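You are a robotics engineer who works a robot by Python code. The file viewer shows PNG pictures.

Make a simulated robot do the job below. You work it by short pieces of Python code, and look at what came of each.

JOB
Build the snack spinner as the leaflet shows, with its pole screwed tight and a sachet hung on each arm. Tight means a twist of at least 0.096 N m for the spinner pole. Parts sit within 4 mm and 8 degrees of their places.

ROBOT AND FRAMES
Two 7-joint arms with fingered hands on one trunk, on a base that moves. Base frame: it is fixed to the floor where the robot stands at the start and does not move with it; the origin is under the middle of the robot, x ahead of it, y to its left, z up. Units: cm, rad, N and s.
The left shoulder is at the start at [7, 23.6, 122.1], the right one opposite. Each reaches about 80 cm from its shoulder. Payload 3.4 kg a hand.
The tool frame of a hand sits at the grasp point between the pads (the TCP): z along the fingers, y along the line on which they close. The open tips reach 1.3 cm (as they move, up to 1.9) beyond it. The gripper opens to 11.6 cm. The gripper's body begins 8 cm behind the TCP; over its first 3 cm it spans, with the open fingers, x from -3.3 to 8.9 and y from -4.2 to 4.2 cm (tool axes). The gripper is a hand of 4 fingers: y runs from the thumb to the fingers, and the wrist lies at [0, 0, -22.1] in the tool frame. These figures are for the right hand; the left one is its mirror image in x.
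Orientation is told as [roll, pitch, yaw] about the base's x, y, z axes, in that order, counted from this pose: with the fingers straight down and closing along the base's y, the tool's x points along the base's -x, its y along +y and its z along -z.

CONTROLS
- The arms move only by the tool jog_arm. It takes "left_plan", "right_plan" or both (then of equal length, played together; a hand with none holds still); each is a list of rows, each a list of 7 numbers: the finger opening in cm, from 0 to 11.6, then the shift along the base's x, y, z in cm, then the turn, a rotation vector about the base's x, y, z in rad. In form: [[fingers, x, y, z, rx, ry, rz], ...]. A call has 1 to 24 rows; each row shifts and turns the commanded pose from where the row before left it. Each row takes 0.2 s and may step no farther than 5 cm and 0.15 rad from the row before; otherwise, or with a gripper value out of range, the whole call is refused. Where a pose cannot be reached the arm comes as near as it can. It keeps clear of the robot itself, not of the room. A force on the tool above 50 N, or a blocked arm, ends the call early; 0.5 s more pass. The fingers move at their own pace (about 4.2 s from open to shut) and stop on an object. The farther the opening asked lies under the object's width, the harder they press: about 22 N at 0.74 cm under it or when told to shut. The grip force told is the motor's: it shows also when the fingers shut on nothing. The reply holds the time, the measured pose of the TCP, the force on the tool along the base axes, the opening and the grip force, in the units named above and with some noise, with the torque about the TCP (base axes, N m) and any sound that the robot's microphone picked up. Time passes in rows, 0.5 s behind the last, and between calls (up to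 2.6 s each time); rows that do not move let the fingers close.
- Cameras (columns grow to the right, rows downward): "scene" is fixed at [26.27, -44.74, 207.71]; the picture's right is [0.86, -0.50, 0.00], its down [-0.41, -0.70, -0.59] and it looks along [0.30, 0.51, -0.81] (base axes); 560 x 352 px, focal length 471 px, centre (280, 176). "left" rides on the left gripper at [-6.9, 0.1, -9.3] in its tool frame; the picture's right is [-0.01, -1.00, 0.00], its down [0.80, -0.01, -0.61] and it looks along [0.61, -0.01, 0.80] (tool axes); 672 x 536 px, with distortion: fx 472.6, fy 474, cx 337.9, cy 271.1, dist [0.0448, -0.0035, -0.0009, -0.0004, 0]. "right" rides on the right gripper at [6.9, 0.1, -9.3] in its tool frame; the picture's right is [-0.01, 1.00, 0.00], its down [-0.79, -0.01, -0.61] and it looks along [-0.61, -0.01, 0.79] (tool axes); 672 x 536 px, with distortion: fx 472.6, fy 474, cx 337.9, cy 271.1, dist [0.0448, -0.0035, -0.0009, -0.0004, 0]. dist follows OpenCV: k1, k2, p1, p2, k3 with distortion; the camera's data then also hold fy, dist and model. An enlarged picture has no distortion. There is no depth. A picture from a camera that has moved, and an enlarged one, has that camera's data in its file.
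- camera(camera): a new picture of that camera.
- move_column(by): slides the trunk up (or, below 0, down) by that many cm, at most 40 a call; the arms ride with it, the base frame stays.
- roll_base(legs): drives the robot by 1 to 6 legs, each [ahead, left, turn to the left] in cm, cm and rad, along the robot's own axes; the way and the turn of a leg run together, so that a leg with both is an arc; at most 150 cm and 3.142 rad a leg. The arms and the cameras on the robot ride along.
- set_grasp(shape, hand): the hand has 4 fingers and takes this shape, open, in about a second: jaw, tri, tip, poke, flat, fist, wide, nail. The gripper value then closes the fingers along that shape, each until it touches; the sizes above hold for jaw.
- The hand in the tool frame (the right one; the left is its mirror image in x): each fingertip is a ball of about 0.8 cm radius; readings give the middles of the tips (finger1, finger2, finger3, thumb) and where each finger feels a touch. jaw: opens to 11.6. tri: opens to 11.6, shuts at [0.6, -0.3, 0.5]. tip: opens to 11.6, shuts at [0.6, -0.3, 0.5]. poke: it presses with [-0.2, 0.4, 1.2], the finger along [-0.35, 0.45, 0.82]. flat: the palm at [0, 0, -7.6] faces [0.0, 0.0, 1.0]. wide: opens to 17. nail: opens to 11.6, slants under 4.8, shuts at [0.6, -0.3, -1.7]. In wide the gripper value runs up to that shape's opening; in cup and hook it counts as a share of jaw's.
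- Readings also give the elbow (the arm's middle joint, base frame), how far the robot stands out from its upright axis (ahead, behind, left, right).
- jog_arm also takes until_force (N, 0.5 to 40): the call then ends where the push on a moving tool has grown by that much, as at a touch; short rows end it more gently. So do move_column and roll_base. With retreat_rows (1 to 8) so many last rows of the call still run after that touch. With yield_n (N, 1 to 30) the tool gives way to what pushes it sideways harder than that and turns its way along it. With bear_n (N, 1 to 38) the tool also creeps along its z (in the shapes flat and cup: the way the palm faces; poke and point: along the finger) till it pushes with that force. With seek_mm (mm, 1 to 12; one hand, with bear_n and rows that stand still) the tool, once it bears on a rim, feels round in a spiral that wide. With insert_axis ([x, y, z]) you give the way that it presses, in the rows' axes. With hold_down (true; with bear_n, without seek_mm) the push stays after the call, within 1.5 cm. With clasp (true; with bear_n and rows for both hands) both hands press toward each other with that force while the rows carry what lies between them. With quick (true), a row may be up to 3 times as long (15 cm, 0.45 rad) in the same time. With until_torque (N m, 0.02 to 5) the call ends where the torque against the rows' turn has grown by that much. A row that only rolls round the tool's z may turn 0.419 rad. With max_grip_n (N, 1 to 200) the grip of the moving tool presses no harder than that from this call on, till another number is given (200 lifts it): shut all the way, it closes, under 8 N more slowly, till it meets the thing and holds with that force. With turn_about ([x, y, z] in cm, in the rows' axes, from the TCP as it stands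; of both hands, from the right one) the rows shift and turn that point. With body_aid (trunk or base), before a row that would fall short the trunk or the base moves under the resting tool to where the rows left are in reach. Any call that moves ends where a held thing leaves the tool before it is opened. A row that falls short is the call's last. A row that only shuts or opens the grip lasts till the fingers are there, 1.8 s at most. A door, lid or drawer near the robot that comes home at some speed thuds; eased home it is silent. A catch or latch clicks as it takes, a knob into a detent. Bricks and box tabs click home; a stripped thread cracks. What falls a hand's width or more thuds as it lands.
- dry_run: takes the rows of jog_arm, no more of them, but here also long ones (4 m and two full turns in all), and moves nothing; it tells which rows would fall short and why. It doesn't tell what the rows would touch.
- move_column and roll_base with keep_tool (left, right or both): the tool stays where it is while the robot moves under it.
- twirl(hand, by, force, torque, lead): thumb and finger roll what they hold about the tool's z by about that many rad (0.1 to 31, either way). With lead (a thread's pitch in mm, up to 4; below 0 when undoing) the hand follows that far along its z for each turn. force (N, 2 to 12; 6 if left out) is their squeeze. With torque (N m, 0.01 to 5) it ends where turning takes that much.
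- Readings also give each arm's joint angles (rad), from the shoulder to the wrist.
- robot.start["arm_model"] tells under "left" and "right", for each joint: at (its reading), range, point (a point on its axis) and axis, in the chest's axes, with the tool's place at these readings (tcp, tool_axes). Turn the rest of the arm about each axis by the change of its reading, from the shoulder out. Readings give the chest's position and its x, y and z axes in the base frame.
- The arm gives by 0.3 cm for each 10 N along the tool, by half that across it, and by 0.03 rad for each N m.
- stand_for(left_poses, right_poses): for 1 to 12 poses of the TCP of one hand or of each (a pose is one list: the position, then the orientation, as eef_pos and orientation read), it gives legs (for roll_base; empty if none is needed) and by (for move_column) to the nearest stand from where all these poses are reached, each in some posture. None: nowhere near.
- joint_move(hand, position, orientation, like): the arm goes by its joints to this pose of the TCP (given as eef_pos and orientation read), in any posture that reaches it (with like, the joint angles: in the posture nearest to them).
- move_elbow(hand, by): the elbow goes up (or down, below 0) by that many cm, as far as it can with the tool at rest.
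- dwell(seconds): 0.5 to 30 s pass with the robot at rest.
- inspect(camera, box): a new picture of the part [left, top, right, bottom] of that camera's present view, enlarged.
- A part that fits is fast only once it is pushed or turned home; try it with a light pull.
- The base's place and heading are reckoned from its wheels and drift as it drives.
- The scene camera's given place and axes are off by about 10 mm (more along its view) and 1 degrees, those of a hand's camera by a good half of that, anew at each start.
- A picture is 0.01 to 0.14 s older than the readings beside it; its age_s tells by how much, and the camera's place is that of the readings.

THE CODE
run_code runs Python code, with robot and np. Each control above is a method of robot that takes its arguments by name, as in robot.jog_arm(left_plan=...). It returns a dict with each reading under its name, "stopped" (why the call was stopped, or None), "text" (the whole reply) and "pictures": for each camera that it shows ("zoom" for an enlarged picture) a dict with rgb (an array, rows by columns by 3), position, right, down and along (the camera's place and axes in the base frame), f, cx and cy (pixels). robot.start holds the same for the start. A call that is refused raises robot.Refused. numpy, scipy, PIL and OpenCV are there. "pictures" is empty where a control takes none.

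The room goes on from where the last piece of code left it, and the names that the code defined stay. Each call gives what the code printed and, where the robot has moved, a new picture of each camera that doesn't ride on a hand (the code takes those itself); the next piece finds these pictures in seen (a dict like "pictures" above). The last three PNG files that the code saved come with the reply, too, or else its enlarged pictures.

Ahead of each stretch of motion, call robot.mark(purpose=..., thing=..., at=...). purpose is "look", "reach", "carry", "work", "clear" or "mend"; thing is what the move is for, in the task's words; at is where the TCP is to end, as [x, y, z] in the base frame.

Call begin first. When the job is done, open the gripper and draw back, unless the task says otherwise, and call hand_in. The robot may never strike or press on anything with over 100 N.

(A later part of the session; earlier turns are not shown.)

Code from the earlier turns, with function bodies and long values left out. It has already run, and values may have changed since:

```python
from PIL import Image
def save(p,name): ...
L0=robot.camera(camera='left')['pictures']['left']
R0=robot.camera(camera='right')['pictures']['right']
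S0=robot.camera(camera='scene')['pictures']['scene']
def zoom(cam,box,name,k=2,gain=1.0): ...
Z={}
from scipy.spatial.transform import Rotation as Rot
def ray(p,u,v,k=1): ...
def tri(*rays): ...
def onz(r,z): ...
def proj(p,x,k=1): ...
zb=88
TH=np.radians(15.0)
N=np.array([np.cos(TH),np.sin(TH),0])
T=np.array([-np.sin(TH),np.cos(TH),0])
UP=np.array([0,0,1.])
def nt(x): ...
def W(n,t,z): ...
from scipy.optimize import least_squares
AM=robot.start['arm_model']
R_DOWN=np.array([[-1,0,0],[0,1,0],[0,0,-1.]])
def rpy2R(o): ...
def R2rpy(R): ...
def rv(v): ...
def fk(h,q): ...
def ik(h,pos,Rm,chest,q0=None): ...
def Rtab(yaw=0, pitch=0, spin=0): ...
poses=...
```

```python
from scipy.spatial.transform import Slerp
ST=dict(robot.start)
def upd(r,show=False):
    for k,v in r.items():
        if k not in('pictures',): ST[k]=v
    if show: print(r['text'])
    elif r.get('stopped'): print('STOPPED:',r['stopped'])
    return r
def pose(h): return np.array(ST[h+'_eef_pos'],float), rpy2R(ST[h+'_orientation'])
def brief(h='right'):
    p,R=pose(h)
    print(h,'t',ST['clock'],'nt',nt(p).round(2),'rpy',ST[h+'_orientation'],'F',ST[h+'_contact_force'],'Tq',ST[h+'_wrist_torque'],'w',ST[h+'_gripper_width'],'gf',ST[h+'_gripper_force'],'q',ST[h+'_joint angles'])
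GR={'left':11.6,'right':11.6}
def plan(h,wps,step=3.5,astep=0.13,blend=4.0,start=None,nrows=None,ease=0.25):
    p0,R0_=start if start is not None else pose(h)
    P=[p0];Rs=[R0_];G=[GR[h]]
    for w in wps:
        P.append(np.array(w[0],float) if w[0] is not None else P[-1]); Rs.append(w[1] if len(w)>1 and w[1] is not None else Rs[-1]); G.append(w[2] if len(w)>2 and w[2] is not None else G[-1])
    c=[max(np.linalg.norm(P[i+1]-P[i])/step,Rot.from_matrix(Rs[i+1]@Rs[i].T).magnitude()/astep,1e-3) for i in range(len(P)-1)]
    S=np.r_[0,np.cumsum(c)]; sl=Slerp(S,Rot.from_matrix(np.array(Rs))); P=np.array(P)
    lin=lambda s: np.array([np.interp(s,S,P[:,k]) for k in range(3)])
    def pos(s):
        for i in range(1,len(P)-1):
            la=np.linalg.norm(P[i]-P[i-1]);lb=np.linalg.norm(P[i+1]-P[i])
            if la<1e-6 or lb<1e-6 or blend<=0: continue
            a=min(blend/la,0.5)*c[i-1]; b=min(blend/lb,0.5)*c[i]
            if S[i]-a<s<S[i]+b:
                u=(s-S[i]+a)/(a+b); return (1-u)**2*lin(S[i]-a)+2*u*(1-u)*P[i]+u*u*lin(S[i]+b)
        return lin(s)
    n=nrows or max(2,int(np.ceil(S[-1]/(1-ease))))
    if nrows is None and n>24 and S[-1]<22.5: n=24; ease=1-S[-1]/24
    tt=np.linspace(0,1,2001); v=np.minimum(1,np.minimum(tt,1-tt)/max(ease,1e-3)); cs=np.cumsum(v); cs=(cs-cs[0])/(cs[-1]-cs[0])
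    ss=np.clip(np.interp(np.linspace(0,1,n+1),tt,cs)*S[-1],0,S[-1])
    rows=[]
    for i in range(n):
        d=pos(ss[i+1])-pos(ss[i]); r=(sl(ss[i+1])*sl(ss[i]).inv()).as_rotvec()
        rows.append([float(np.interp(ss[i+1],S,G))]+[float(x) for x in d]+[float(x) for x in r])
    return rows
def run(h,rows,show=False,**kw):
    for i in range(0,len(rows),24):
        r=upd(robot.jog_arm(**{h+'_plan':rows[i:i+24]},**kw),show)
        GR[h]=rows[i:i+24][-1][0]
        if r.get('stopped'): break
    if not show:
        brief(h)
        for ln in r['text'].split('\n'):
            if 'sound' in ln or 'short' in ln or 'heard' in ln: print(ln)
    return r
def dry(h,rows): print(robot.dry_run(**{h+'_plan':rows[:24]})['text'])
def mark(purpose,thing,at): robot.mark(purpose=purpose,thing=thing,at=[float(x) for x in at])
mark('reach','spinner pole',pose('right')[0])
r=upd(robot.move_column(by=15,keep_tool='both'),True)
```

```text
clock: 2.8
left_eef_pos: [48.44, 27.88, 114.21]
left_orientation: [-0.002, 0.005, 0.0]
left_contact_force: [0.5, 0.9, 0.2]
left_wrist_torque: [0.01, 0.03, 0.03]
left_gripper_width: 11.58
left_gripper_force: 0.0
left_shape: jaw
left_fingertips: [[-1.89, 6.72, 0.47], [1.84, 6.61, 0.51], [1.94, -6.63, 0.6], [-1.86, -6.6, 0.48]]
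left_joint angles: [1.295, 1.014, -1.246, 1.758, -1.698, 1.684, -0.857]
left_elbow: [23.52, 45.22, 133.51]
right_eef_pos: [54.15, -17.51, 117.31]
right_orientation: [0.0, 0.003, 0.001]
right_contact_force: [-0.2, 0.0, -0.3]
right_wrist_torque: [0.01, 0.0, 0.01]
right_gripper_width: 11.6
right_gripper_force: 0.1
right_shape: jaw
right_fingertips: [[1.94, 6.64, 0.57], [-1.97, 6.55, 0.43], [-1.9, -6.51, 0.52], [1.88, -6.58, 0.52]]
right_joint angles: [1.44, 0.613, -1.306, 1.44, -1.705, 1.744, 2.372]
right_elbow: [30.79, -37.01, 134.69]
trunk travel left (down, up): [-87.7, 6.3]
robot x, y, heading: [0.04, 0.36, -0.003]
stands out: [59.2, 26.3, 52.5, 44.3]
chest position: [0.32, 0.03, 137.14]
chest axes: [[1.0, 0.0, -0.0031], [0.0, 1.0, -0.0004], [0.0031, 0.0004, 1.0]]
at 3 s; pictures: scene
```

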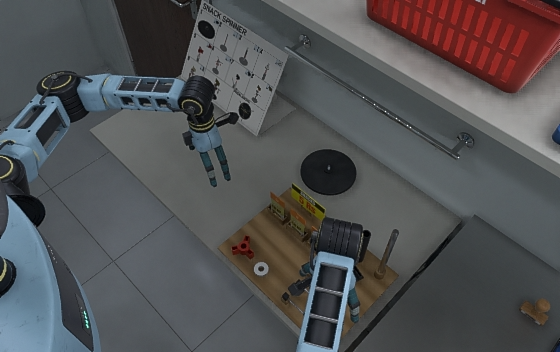

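```python
def Rleft(az,dip=0):
    a=np.radians(az); d=np.radians(dip)
    z=np.array([np.cos(a)*np.cos(d),np.sin(a)*np.cos(d),-np.sin(d)]); x=np.array([np.sin(a),-np.cos(a),0]); y=np.cross(z,x)
    return np.c_[x,y,z]
def chest(): return np.array(ST['chest position'],float),np.array(ST['chest axes'],float).T
for p,az,dip in [((43,4,113),-19,0),((43,5,112),-19,12),((44,8,112),-22,15)]:
    rows=plan('left',[(p,Rleft(az,dip))]); print(len(rows)); dry('left',rows)
    q=np.array(ST['left_joint angles']); pp,RR=pose('left')
    for rw in rows:
        pp=pp+rw[1:4]; RR=rv(rw[4:])@RR; q,e,pts=ik('left',pp,RR,chest(),q)
    print(q,e,pts[3],pts[5])
```

```text
20
every row is in reach
left fingertips at the last pose, as now bent (base frame): [[44.0, 5.5, 106.5], [42.7, 1.9, 106.5], [42.8, 1.9, 119.7], [44.0, 5.5, 119.7]]
[-0.629 -0.07  -0.414  2.213 -2.837  0.085 -0.596] 4.491280432932944e-06 [ -6.944  20.529 113.608] [ 22.066  11.208 113.001]
19
left hand would fall short: row 14, 15, 16, 17, 18 (row 14: the arm would meet the robot's body; short by 0.4 cm and 0.035 rad; another posture of the arm reaches the last pose; with body_aid the robot looks for a place from which the rows are in reach)
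left fingertips at the last pose, as now bent (base frame): [[42.6, 6.9, 105.5], [41.4, 3.3, 105.5], [44.1, 2.4, 118.4], [45.3, 6.0, 118.4]]
[-0.722 -0.334 -0.35   2.327 -2.814  0.442 -0.824] 5.304753328412982e-06 [ -7.907  13.69  116.22 ] [ 22.524  12.05  116.604]
18
every row is in reach
left fingertips at the last pose, as now bent (base frame): [[43.4, 10.1, 105.7], [42.0, 6.6, 105.7], [45.2, 5.3, 118.4], [46.6, 8.8, 118.4]]
[-0.594 -0.148 -0.255  2.375 -2.842  0.589 -0.573] 6.9678418956025806e-06 [ -5.843  18.841 113.267] [ 24.172  16.011 117.731]
at 3 s; pictures: scene
```

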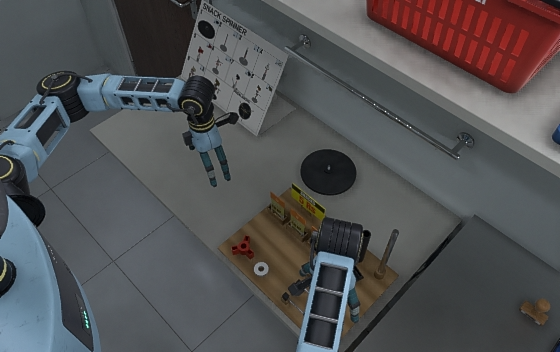

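```python
def RleftP(az,pitch): return rv(UP*np.radians(az))@rv([0,-np.radians(pitch),0])@R_DOWN@rv([0,0,np.pi])
for p,az,pt in [((45,4,109),-60,52),((47,5,109),-65,52)]:
    Rg=RleftP(az,pt)
    rows=plan('left',[(p,Rg)],astep=0.14); print(len(rows)); dry('left',rows)
    q=np.array(ST['left_joint angles']); pp,RR=pose('left')
    for rw in rows:
        pp=pp+rw[1:4]; RR=rv(rw[4:])@RR; q,e,pts=ik('left',pp,RR,chest(),q)
    print(q,e,pts[3],pts[5],'cam',pp+RR@[-6.9,0.1,-9.3],RR@[.61,-.01,.8])
```

```text
22
every row is in reach
left fingertips at the last pose, as now bent (base frame): [[38.8, 1.2, 107.3], [39.9, -0.8, 110.3], [51.4, 5.8, 110.3], [50.2, 7.8, 107.3]]
[ 0.724  0.963 -1.147  2.131 -2.143  0.647  1.609] 1.1441294241034596e-05 [ 19.582  44.53  124.616] [ 36.281  19.113 122.63 ] cam [ 39.125  13.976 109.288] [ 0.512 -0.866 -0.012]
21
every row is in reach
left fingertips at the last pose, as now bent (base frame): [[40.6, 2.8, 107.4], [41.6, 0.7, 110.3], [53.5, 6.2, 110.3], [52.5, 8.4, 107.3]]
[ 0.818  0.961 -1.189  2.009 -1.839  0.621  1.303] 1.2089354235644797e-05 [ 20.678  44.479 125.735] [ 39.63   20.815 122.629] cam [ 42.017  15.45  109.288] [ 0.434 -0.907 -0.012]
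at 3 s; pictures: scene
```

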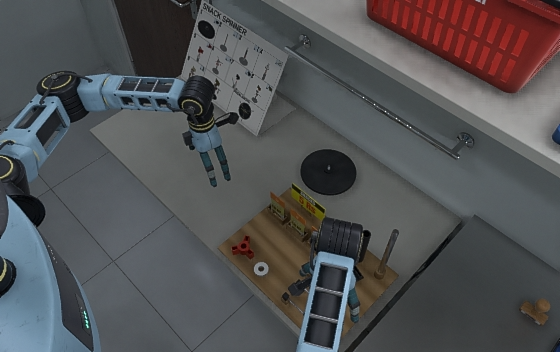

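```python
mark('clear','leaflet',[45,3,109])
r=run('left',plan('left',[((45,3,109),RleftP(-60,52))],astep=0.14))
L1=robot.camera(camera='left')['pictures']['left']; Image.fromarray(L1['rgb']).resize((1344,1072),Image.LANCZOS).save('a.png')
print({k:v for k,v in L1.items() if k!='rgb'}); print(ST['chest position'])
```

```text
left t 8.3 nt [ 44.21  -8.83 109.04] rpy [0.008, 0.905, 2.099] F [0.0, -0.2, 0.0] Tq [0.02, 0.0, -0.03] w 11.58 gf 0.2 q [0.75, 0.937, -1.178, 2.143, -2.194, 0.663, 1.674]
{'position': array([ 39.15,  12.94, 109.28]), 'right': array([ 0.864,  0.504, -0.012]), 'down': array([ 0.017, -0.005,  1.   ]), 'along': array([ 0.504, -0.864, -0.013]), 'f': 472.6, 'cx': 337.9, 'cy': 271.1, 'fy': 474.0, 'dist': array([ 0.045, -0.004, -0.001, -0.   ,  0.   ]), 'model': 'radial', 'age_s': 0.035}
[0.4, 0.05, 137.17]
at 8 s; pictures: scene, a.png
```

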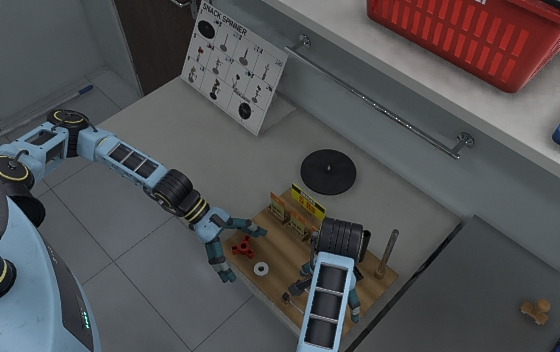

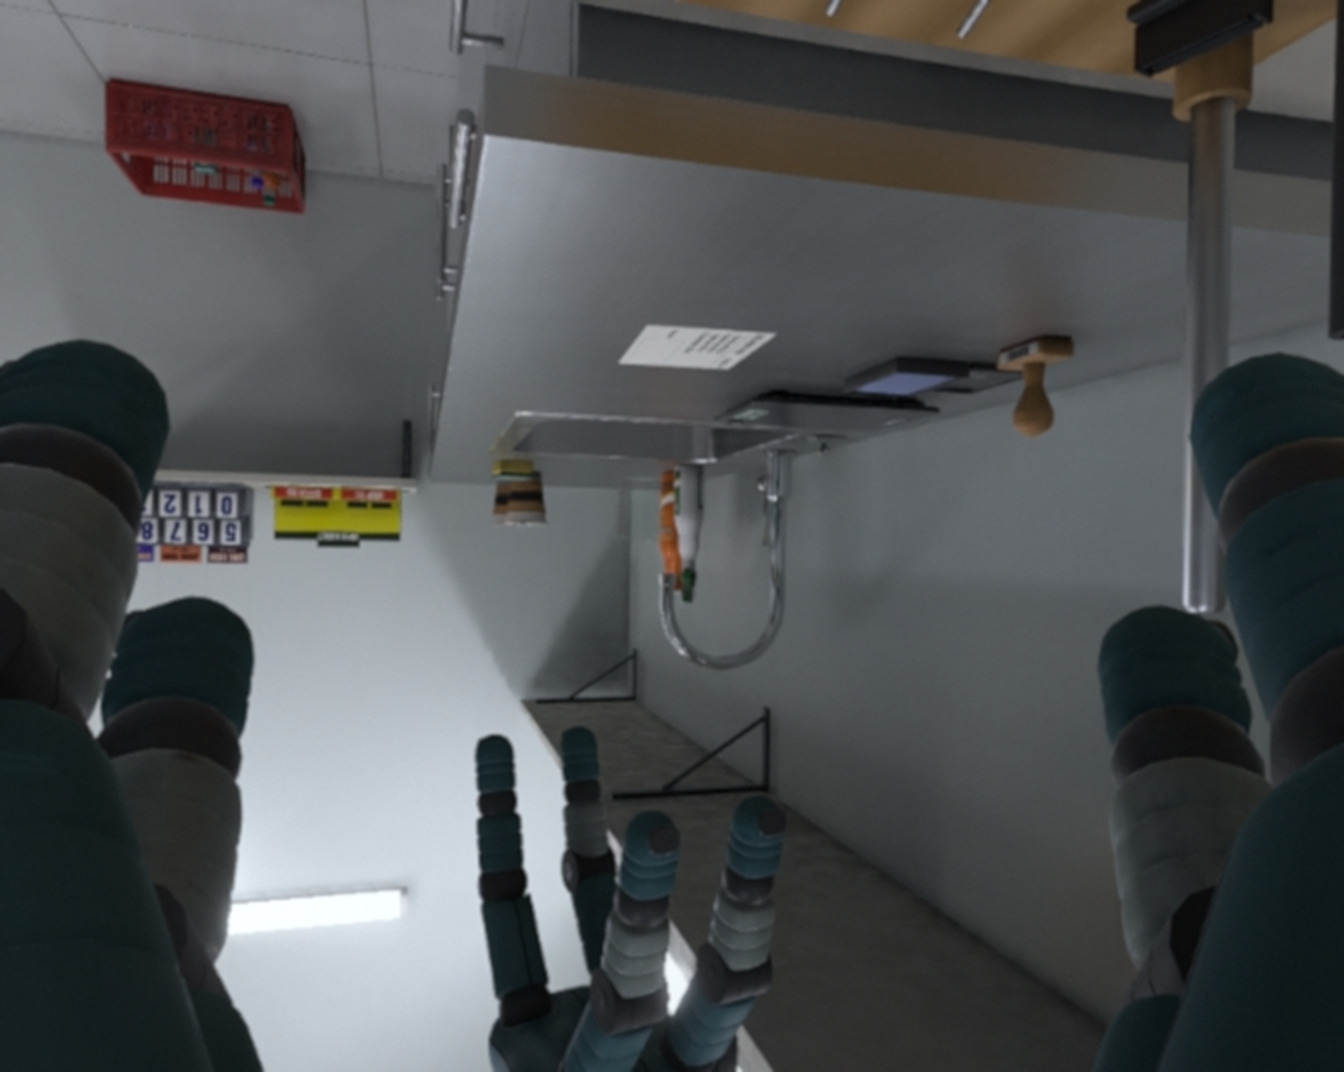

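```python
import cv2
def rayd(p,u,v,k=1):
    if 'dist' in p:
        K=np.array([[p['f'],0,p['cx']],[0,p['fy'],p['cy']],[0,0,1]])
        x,y=cv2.undistortPoints(np.array([[[u/k,v/k]]],float),K,np.array(p['dist']))[0,0]
        d=p['along']+p['right']*x+p['down']*y
        return np.array(p['position'],float),d/np.linalg.norm(d)
    return ray(p,u,v,k)
def onn(r,n):
    o,d=r; return o+d*(n-o@N)/(d@N)
for uv in [(636,698),(768,790),(1100,1025),(767,707)]: print(nt(onn(rayd(L1,*uv,2),105.5)))
for uv in [(523,700),(770,1070),(615,796)]: print(nt(onz(rayd(L1,*uv,2),151)))
Z['l3']=zoom('left',[520,0,672,121],'a.png',2,1.6)
Z['l4']=zoom('left',[220,340,420,500],'b.png',2,1.6)
Z['s9']=zoom('scene',[175,70,268,128],'c.png',2.5,1.8)
```

```text
[ 105.5   -277.212  152.731]
[ 105.5   -165.529  153.265]
[105.5   -76.506 153.866]
[ 105.5   -166.464  137.919]
[  70.693 -268.633  151.   ]
[ 69.682 -71.099 151.   ]
[  74.741 -158.666  151.   ]
at 8 s; pictures: a.png, b.png, c.png
```

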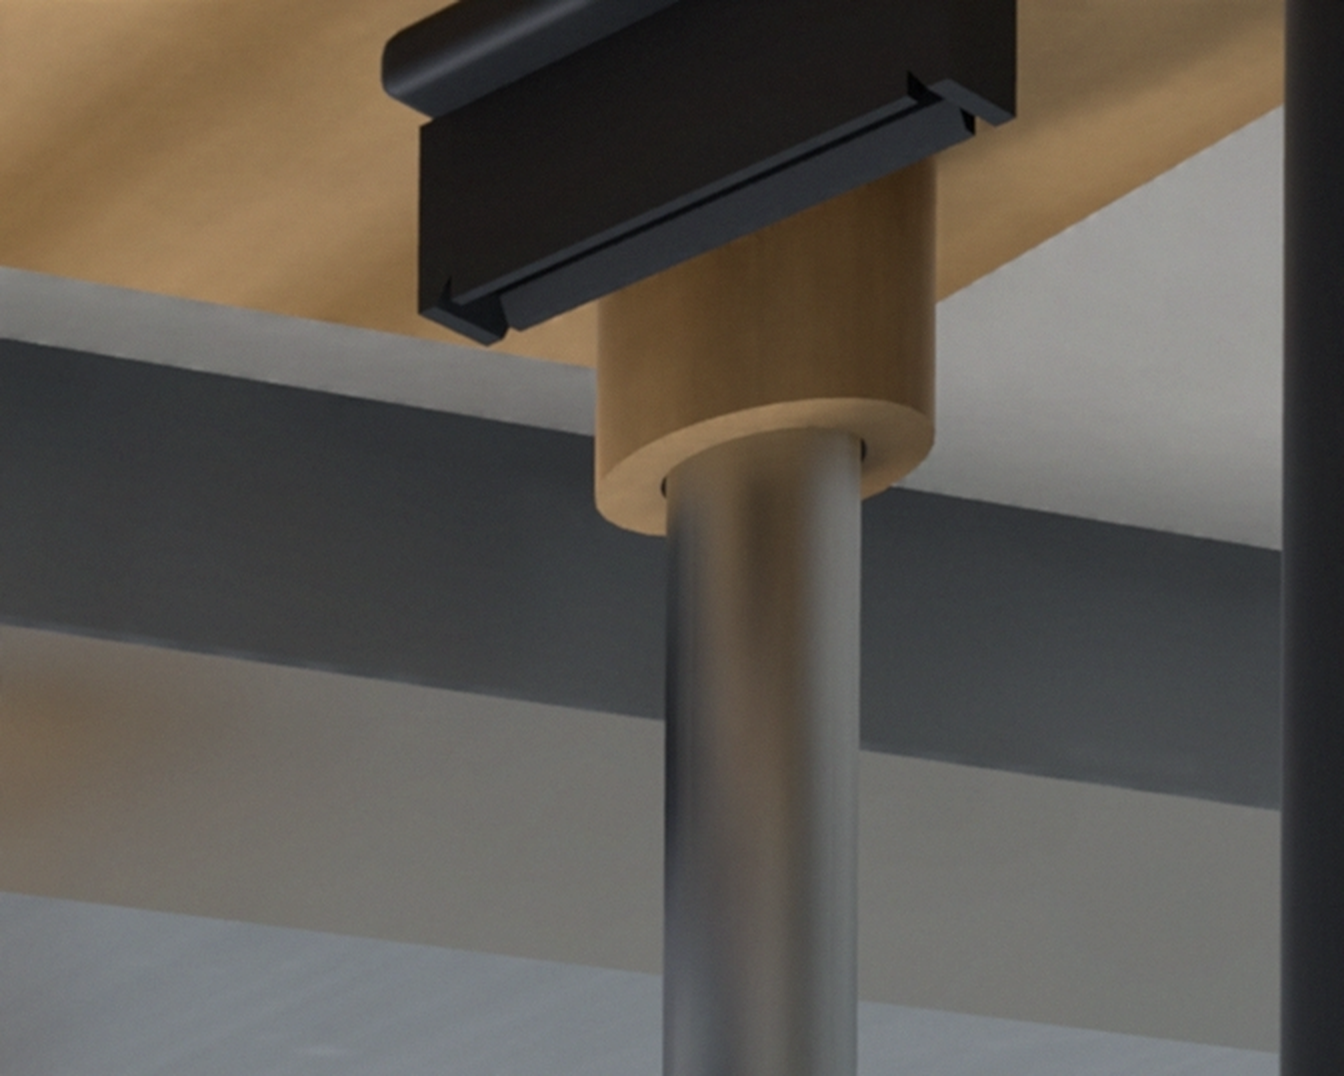

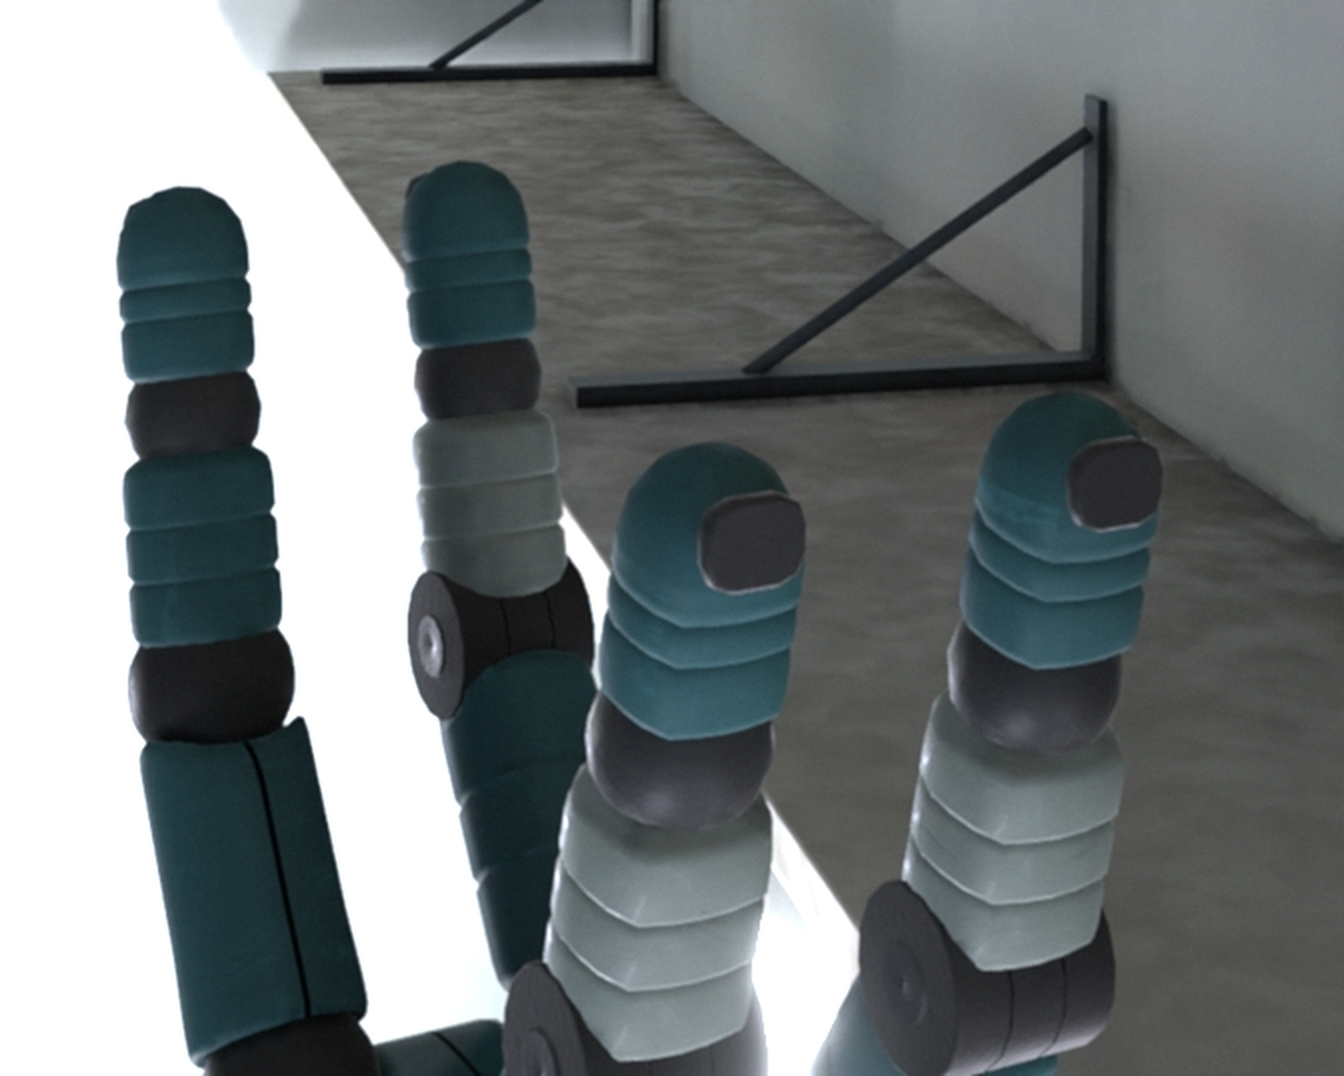

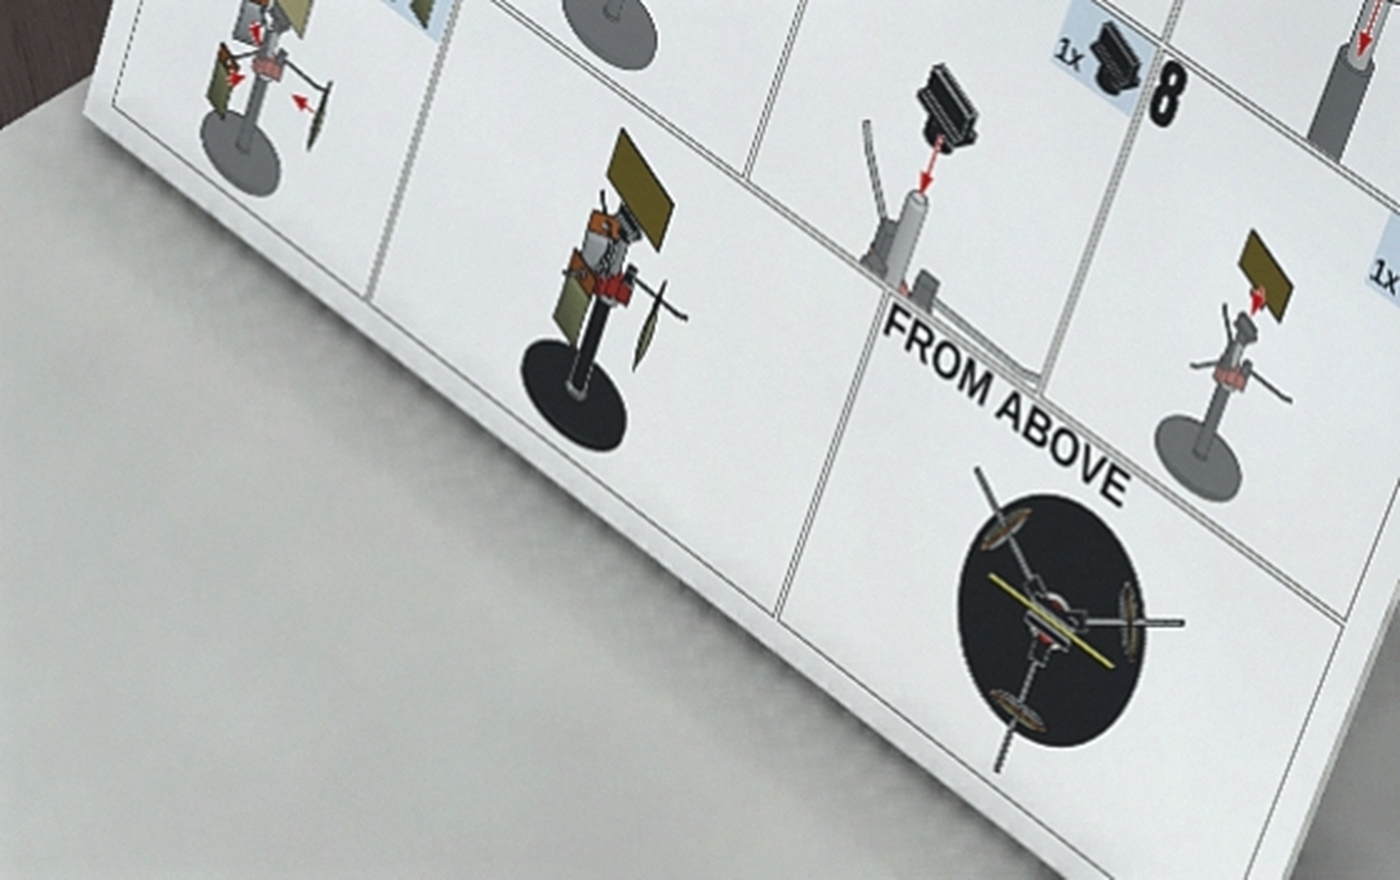

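```python
import time
V={}
def mosaic(cam,name,k=3,box=None):
    Wd,Ht=(560,352) if cam=='scene' else (672,536)
    base=robot.camera(camera=cam)['pictures'][cam]
    if box is None: box=[0,0,Wd,Ht]
    F=base['f']*k; cx=(base['cx']-box[0])*k; cy=(base['cy']-box[1])*k
    w=int((box[2]-box[0])*k);h=int((box[3]-box[1])*k)
    acc=np.zeros((h,w,3),np.float32);ws=np.zeros((h,w),np.float32)
    tw,th=Wd/k,Ht/k
    nx=max(1,int(np.ceil((box[2]-box[0]-tw)/(tw*.9)))+1);ny=max(1,int(np.ceil((box[3]-box[1]-th)/(th*.9)))+1)
    for x in np.linspace(box[0],max(box[0],box[2]-tw),nx):
        for y in np.linspace(box[1],max(box[1],box[3]-th),ny):
            x=min(x,Wd-tw);y=min(y,Ht-th)
            z=robot.inspect(camera=cam,box=[float(x),float(y),float(x+tw),float(y+th)])['pictures']['zoom']
            s=F/z['f']
            M=np.array([[s,0,cx-s*z['cx']+0.5*s-0.5],[0,s,cy-s*z['cy']+0.5*s-0.5]])
            wt=np.outer(np.minimum(np.arange(Ht)+1,Ht-np.arange(Ht)),np.minimum(np.arange(Wd)+1,Wd-np.arange(Wd))).astype(np.float32)
            wt=cv2.warpAffine(wt,M,(w,h))
            acc+=cv2.warpAffine(z['rgb'].astype(np.float32),M,(w,h),flags=cv2.INTER_CUBIC,borderMode=cv2.BORDER_REPLICATE)*wt[...,None];ws+=wt
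    v={kk:np.array(base[kk],float) for kk in('position','right','down','along')}
    v.update(rgb=np.clip(acc/np.maximum(ws,1e-6)[...,None],0,255).astype(np.uint8),f=F,cx=cx,cy=cy,cam=cam,st={a:b for a,b in ST.items() if a not in('text','arm_model','pictures')})
    V[name]=v; return v
def show(v,name='a.png',box=None,k=None,gain=1.5,pts=None,lines=None,gamma=1.0):
    if isinstance(v,str): v=V[v]
    im=v['rgb']; 
    if box is None: box=[0,0,im.shape[1],im.shape[0]]
    if k is None: k=min(1344/(box[2]-box[0]),1072/(box[3]-box[1]))
    a=Image.fromarray(np.clip((im/255.*gain)**gamma*255,0,255).astype(np.uint8)).crop(box)
    a=np.array(a.resize((int(round(a.width*k)),int(round(a.height*k))),Image.LANCZOS))
    for p in (pts if pts is not None else []):
        q=((np.array(p)-box[:2])*k-.5).round().astype(int); cv2.drawMarker(a,(int(q[0]),int(q[1])),(0,255,0),cv2.MARKER_CROSS,11,1)
    for l in (lines or []):
        q=(((np.array(l)-box[:2])*k-.5)*16).round().astype(np.int32); cv2.polylines(a,[q],False,(0,255,0),1,cv2.LINE_AA,4)
    Image.fromarray(a).save(name); print(name,'box',box,'k',round(k,4))
t0=time.time()
mosaic('right','R0');mosaic('left','L1');mosaic('scene','S1',6,[170,0,440,352])
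print(time.time()-t0)
show('R0');show('S1','b.png',[0,800,1620,2112])
```

```text
46.07962489128113
a.png box [0, 0, 2016, 1608] k 0.6667
b.png box [0, 800, 1620, 2112] k 0.8171
at 8 s; pictures: a.png, b.png
```

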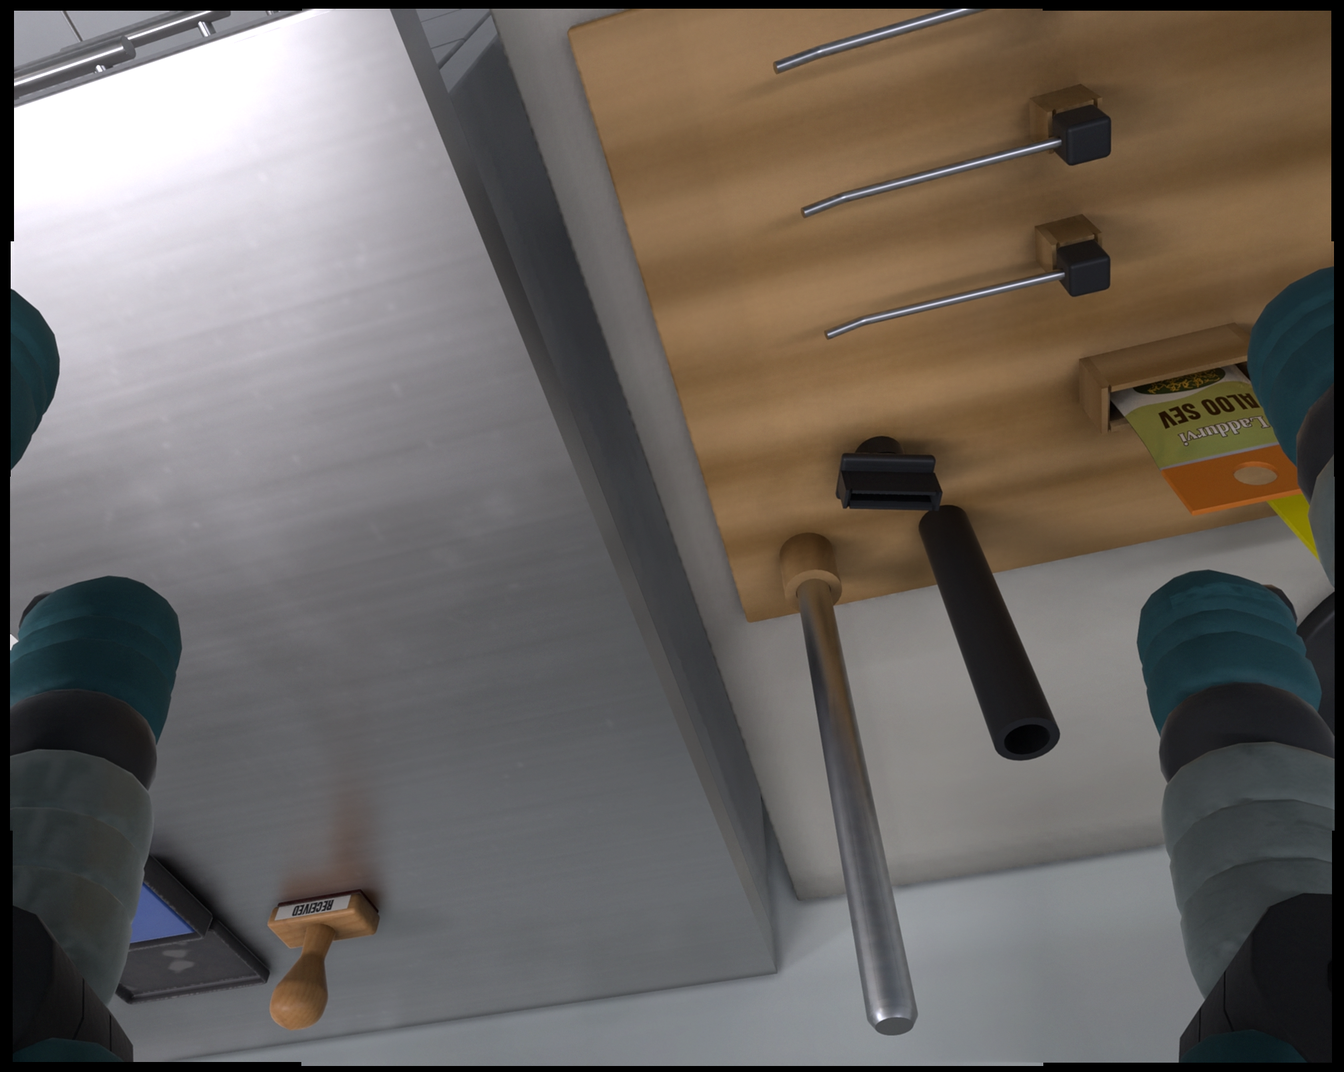

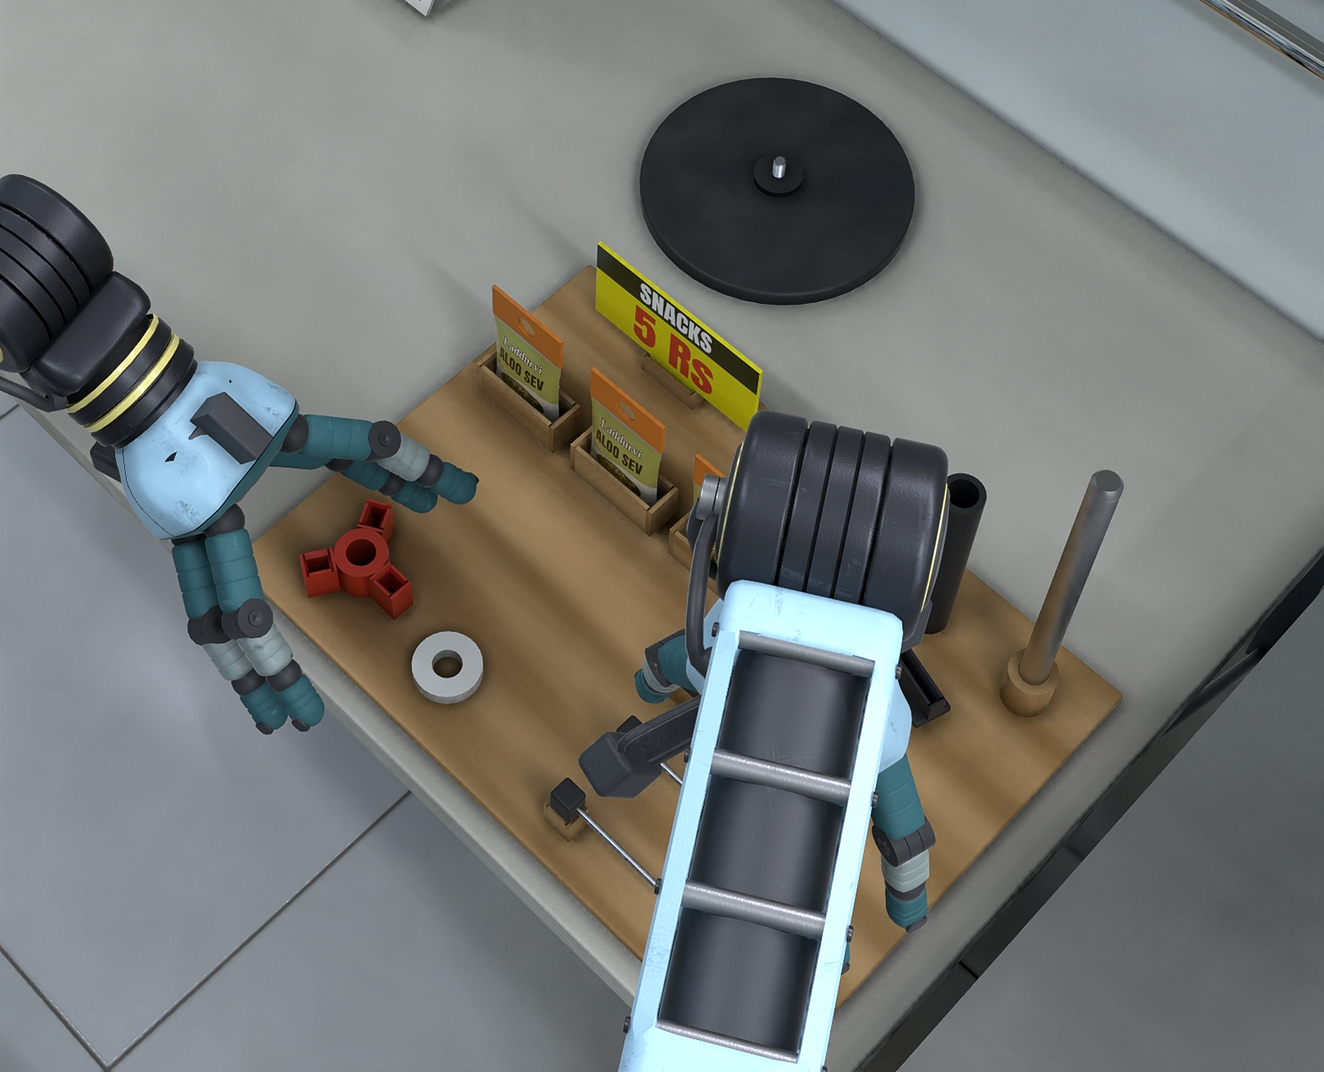

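```python
tg=W(30,24,0); al=rv(UP*-TH/2)@tg/0.997; print(al)
mark('reach','spinner pole',pose('right')[0])
r=upd(robot.roll_base(legs=[[float(al[0]),float(al[1]),float(TH)]],keep_tool='right'),True)
```

```text
[26.691 27.794  0.   ]
clock: 16.6
left_eef_pos: [65.57, 45.03, 109.06]
left_orientation: [0.006, 0.902, 2.351]
left_contact_force: [-1.0, -1.1, 0.6]
left_wrist_torque: [0.0, 0.02, 0.0]
left_gripper_width: 11.58
left_gripper_force: 0.1
left_shape: jaw
left_fingertips: [[-1.89, 6.72, 0.47], [1.84, 6.61, 0.51], [1.94, -6.63, 0.6], [-1.86, -6.6, 0.48]]
left_joint angles: [0.752, 0.934, -1.18, 2.135, -2.187, 0.66, 1.667]
left_elbow: [31.43, 78.86, 124.22]
right_eef_pos: [53.71, -17.78, 117.34]
right_orientation: [-0.002, 0.003, -0.007]
right_contact_force: [-0.3, 0.1, -0.9]
right_wrist_torque: [0.02, 0.03, 0.02]
right_gripper_width: 11.6
right_gripper_force: 0.1
right_shape: jaw
right_fingertips: [[1.94, 6.64, 0.57], [-1.97, 6.55, 0.43], [-1.9, -6.51, 0.52], [1.88, -6.58, 0.52]]
right_joint angles: [1.337, 2.405, -1.41, 2.126, -1.426, 1.484, 1.56]
right_elbow: [23.19, -14.1, 141.6]
trunk travel left (down, up): [-87.8, 6.2]
robot x, y, heading: [22.76, 31.45, 0.249]
stands out: [52.7, 26.3, 50.8, 63.1]
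chest position: [23.03, 31.06, 137.14]
chest axes: [[0.9682, 0.2501, -0.0007], [-0.2501, 0.9682, 0.0009], [0.0009, -0.0007, 1.0]]
at 17 s; pictures: scene
```

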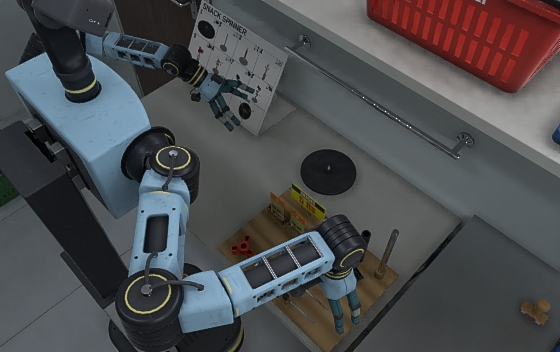

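```python
mosaic('right','R1')
r=upd(robot.set_grasp(shape='tip',hand='right')); print(ST['right_fingertips'],ST['right_gripper_width']); brief()
mosaic('right','R2');mosaic('left','L2');mosaic('scene','S2',6,[170,0,440,352])
show('R2');show('L2','b.png');show('S2','c.png',[0,800,1620,2112])
```

```text
[[1.94, 6.64, 0.57], [-1.97, 6.55, 0.43], [-1.9, -6.51, 0.52], [1.88, -6.58, 0.52]] 11.6
right t 17.5 nt [ 47.38 -31.08 117.33] rpy [-0.003, 0.003, -0.007] F [0.6, 0.3, -0.5] Tq [0.02, 0.0, 0.01] w 11.6 gf 0.1 q [1.337, 2.403, -1.408, 2.126, -1.426, 1.484, 1.562]
a.png box [0, 0, 2016, 1608] k 0.6667
b.png box [0, 0, 2016, 1608] k 0.6667
c.png box [0, 800, 1620, 2112] k 0.8171
at 18 s; pictures: scene, a.png, b.png, c.png
```

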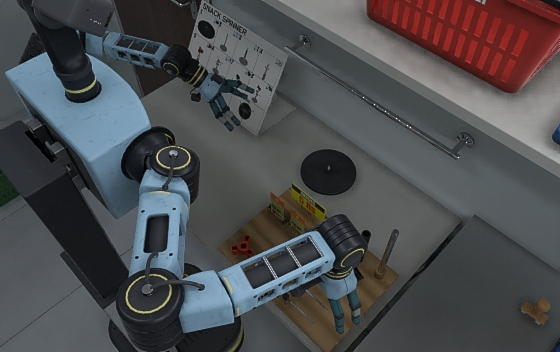

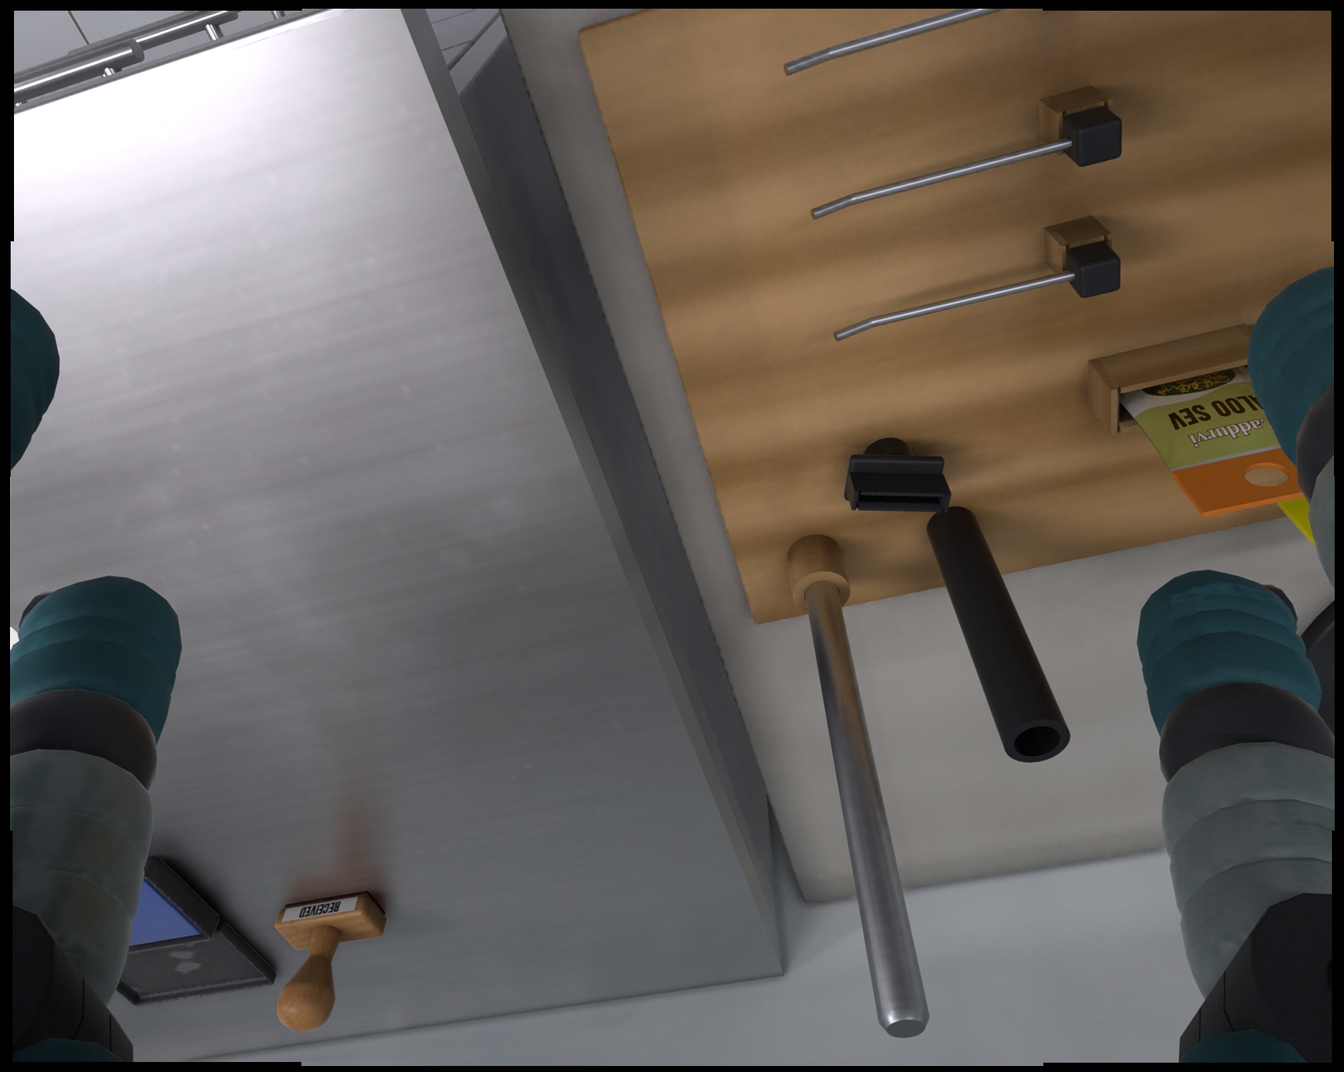

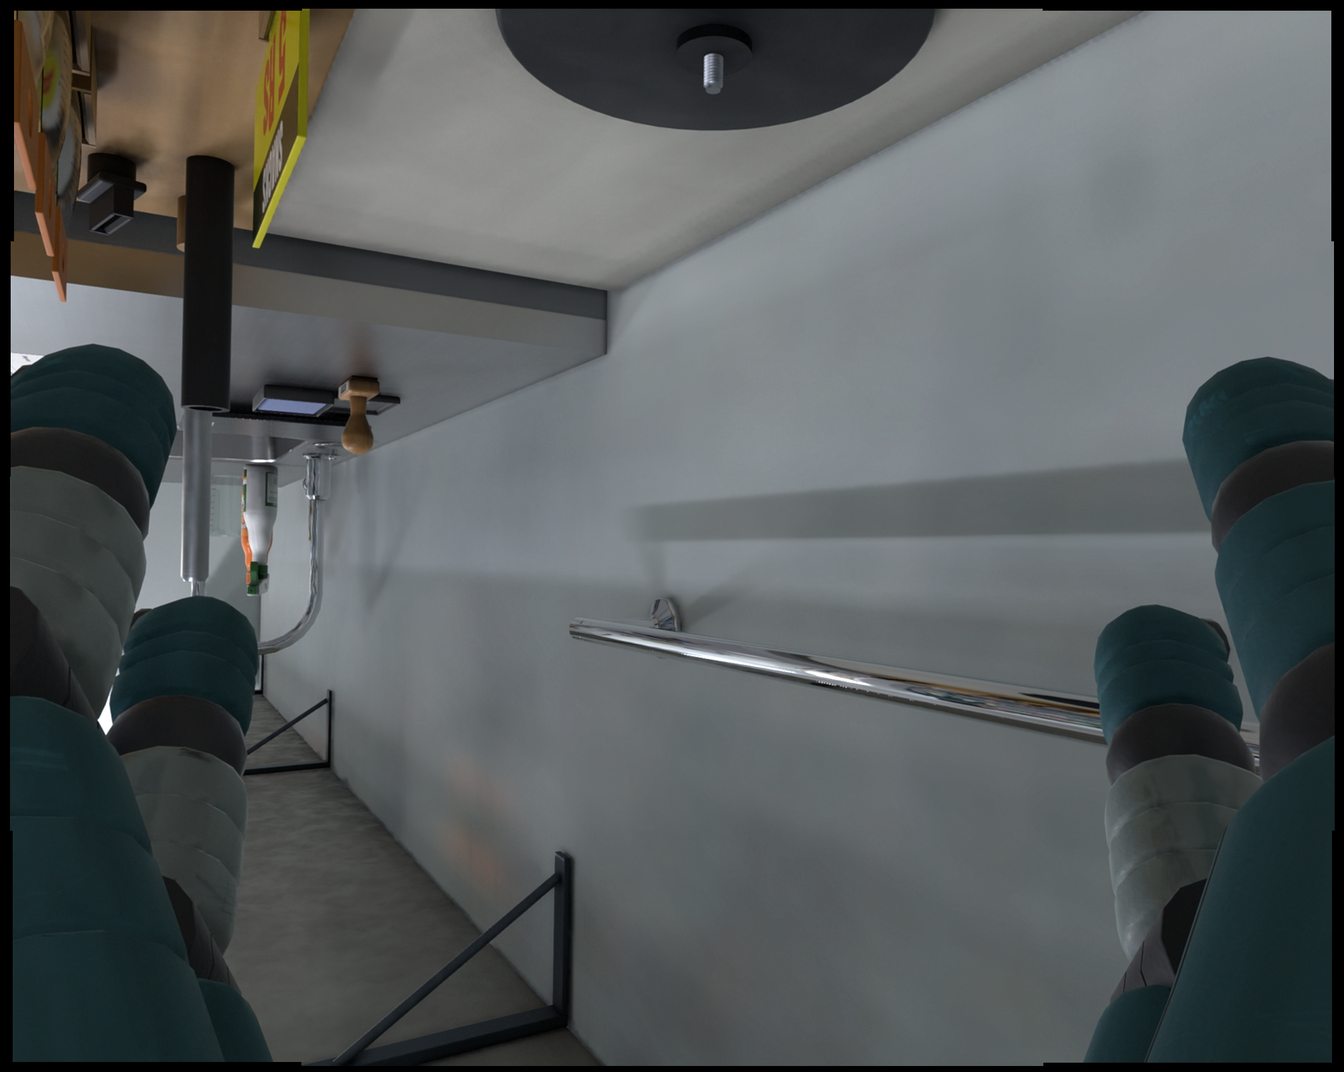

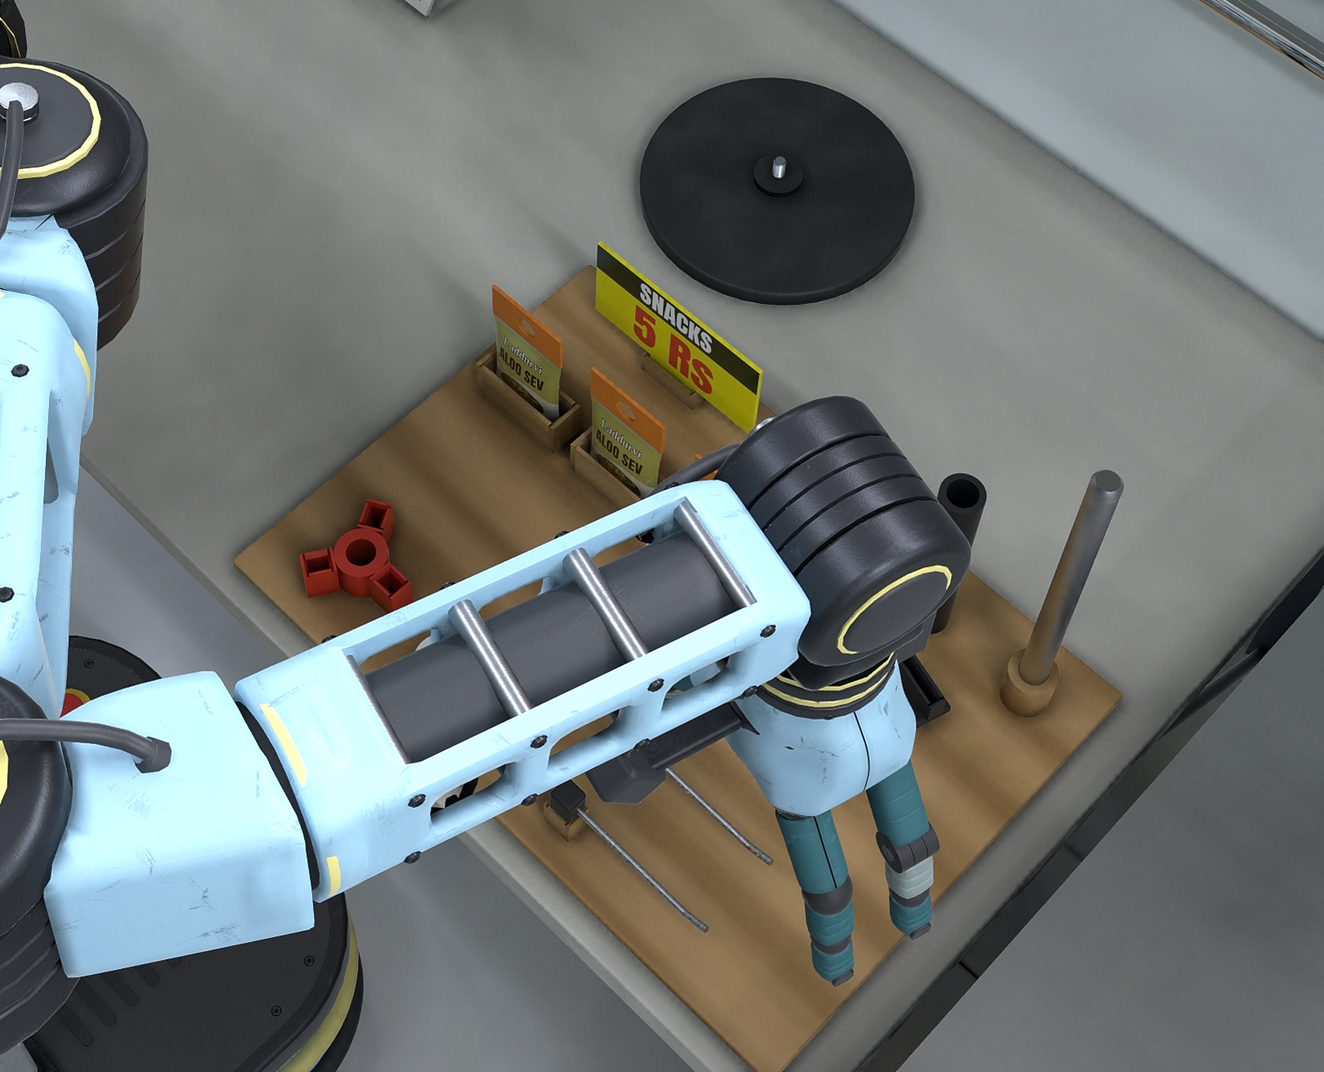

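```python
mark('reach','spinner pole',W(70.8,-30.4,111.5))
r=run('right',plan('right',[(W(59,-31,117.5),Rtab(50),7.5)])); print(ST['right_fingertips'])
mosaic('right','R3'); show('R3'); brief('left')
```

```text
right t 21.1 nt [ 58.7  -30.84 117.66] rpy [-0.002, 0.001, 1.133] F [-0.8, 0.1, 0.1] Tq [0.02, 0.02, 0.01] w 7.47 gf 0.1 q [1.299, 1.991, -1.304, 1.909, -1.464, 1.546, 0.621]
[[1.9, 4.59, 0.48], [-1.86, 4.59, 0.53], [-1.98, -4.52, 0.48], [1.9, -4.65, 0.46]]
a.png box [0, 0, 2016, 1608] k 0.6667
left t 21.1 nt [ 75.02  26.51 109.05] rpy [0.006, 0.902, 2.351] F [-0.2, -0.2, -0.4] Tq [-0.01, 0.03, 0.02] w 11.58 gf 0.1 q [0.752, 0.934, -1.18, 2.136, -2.189, 0.661, 1.669]
at 21 s; pictures: scene, a.png
```

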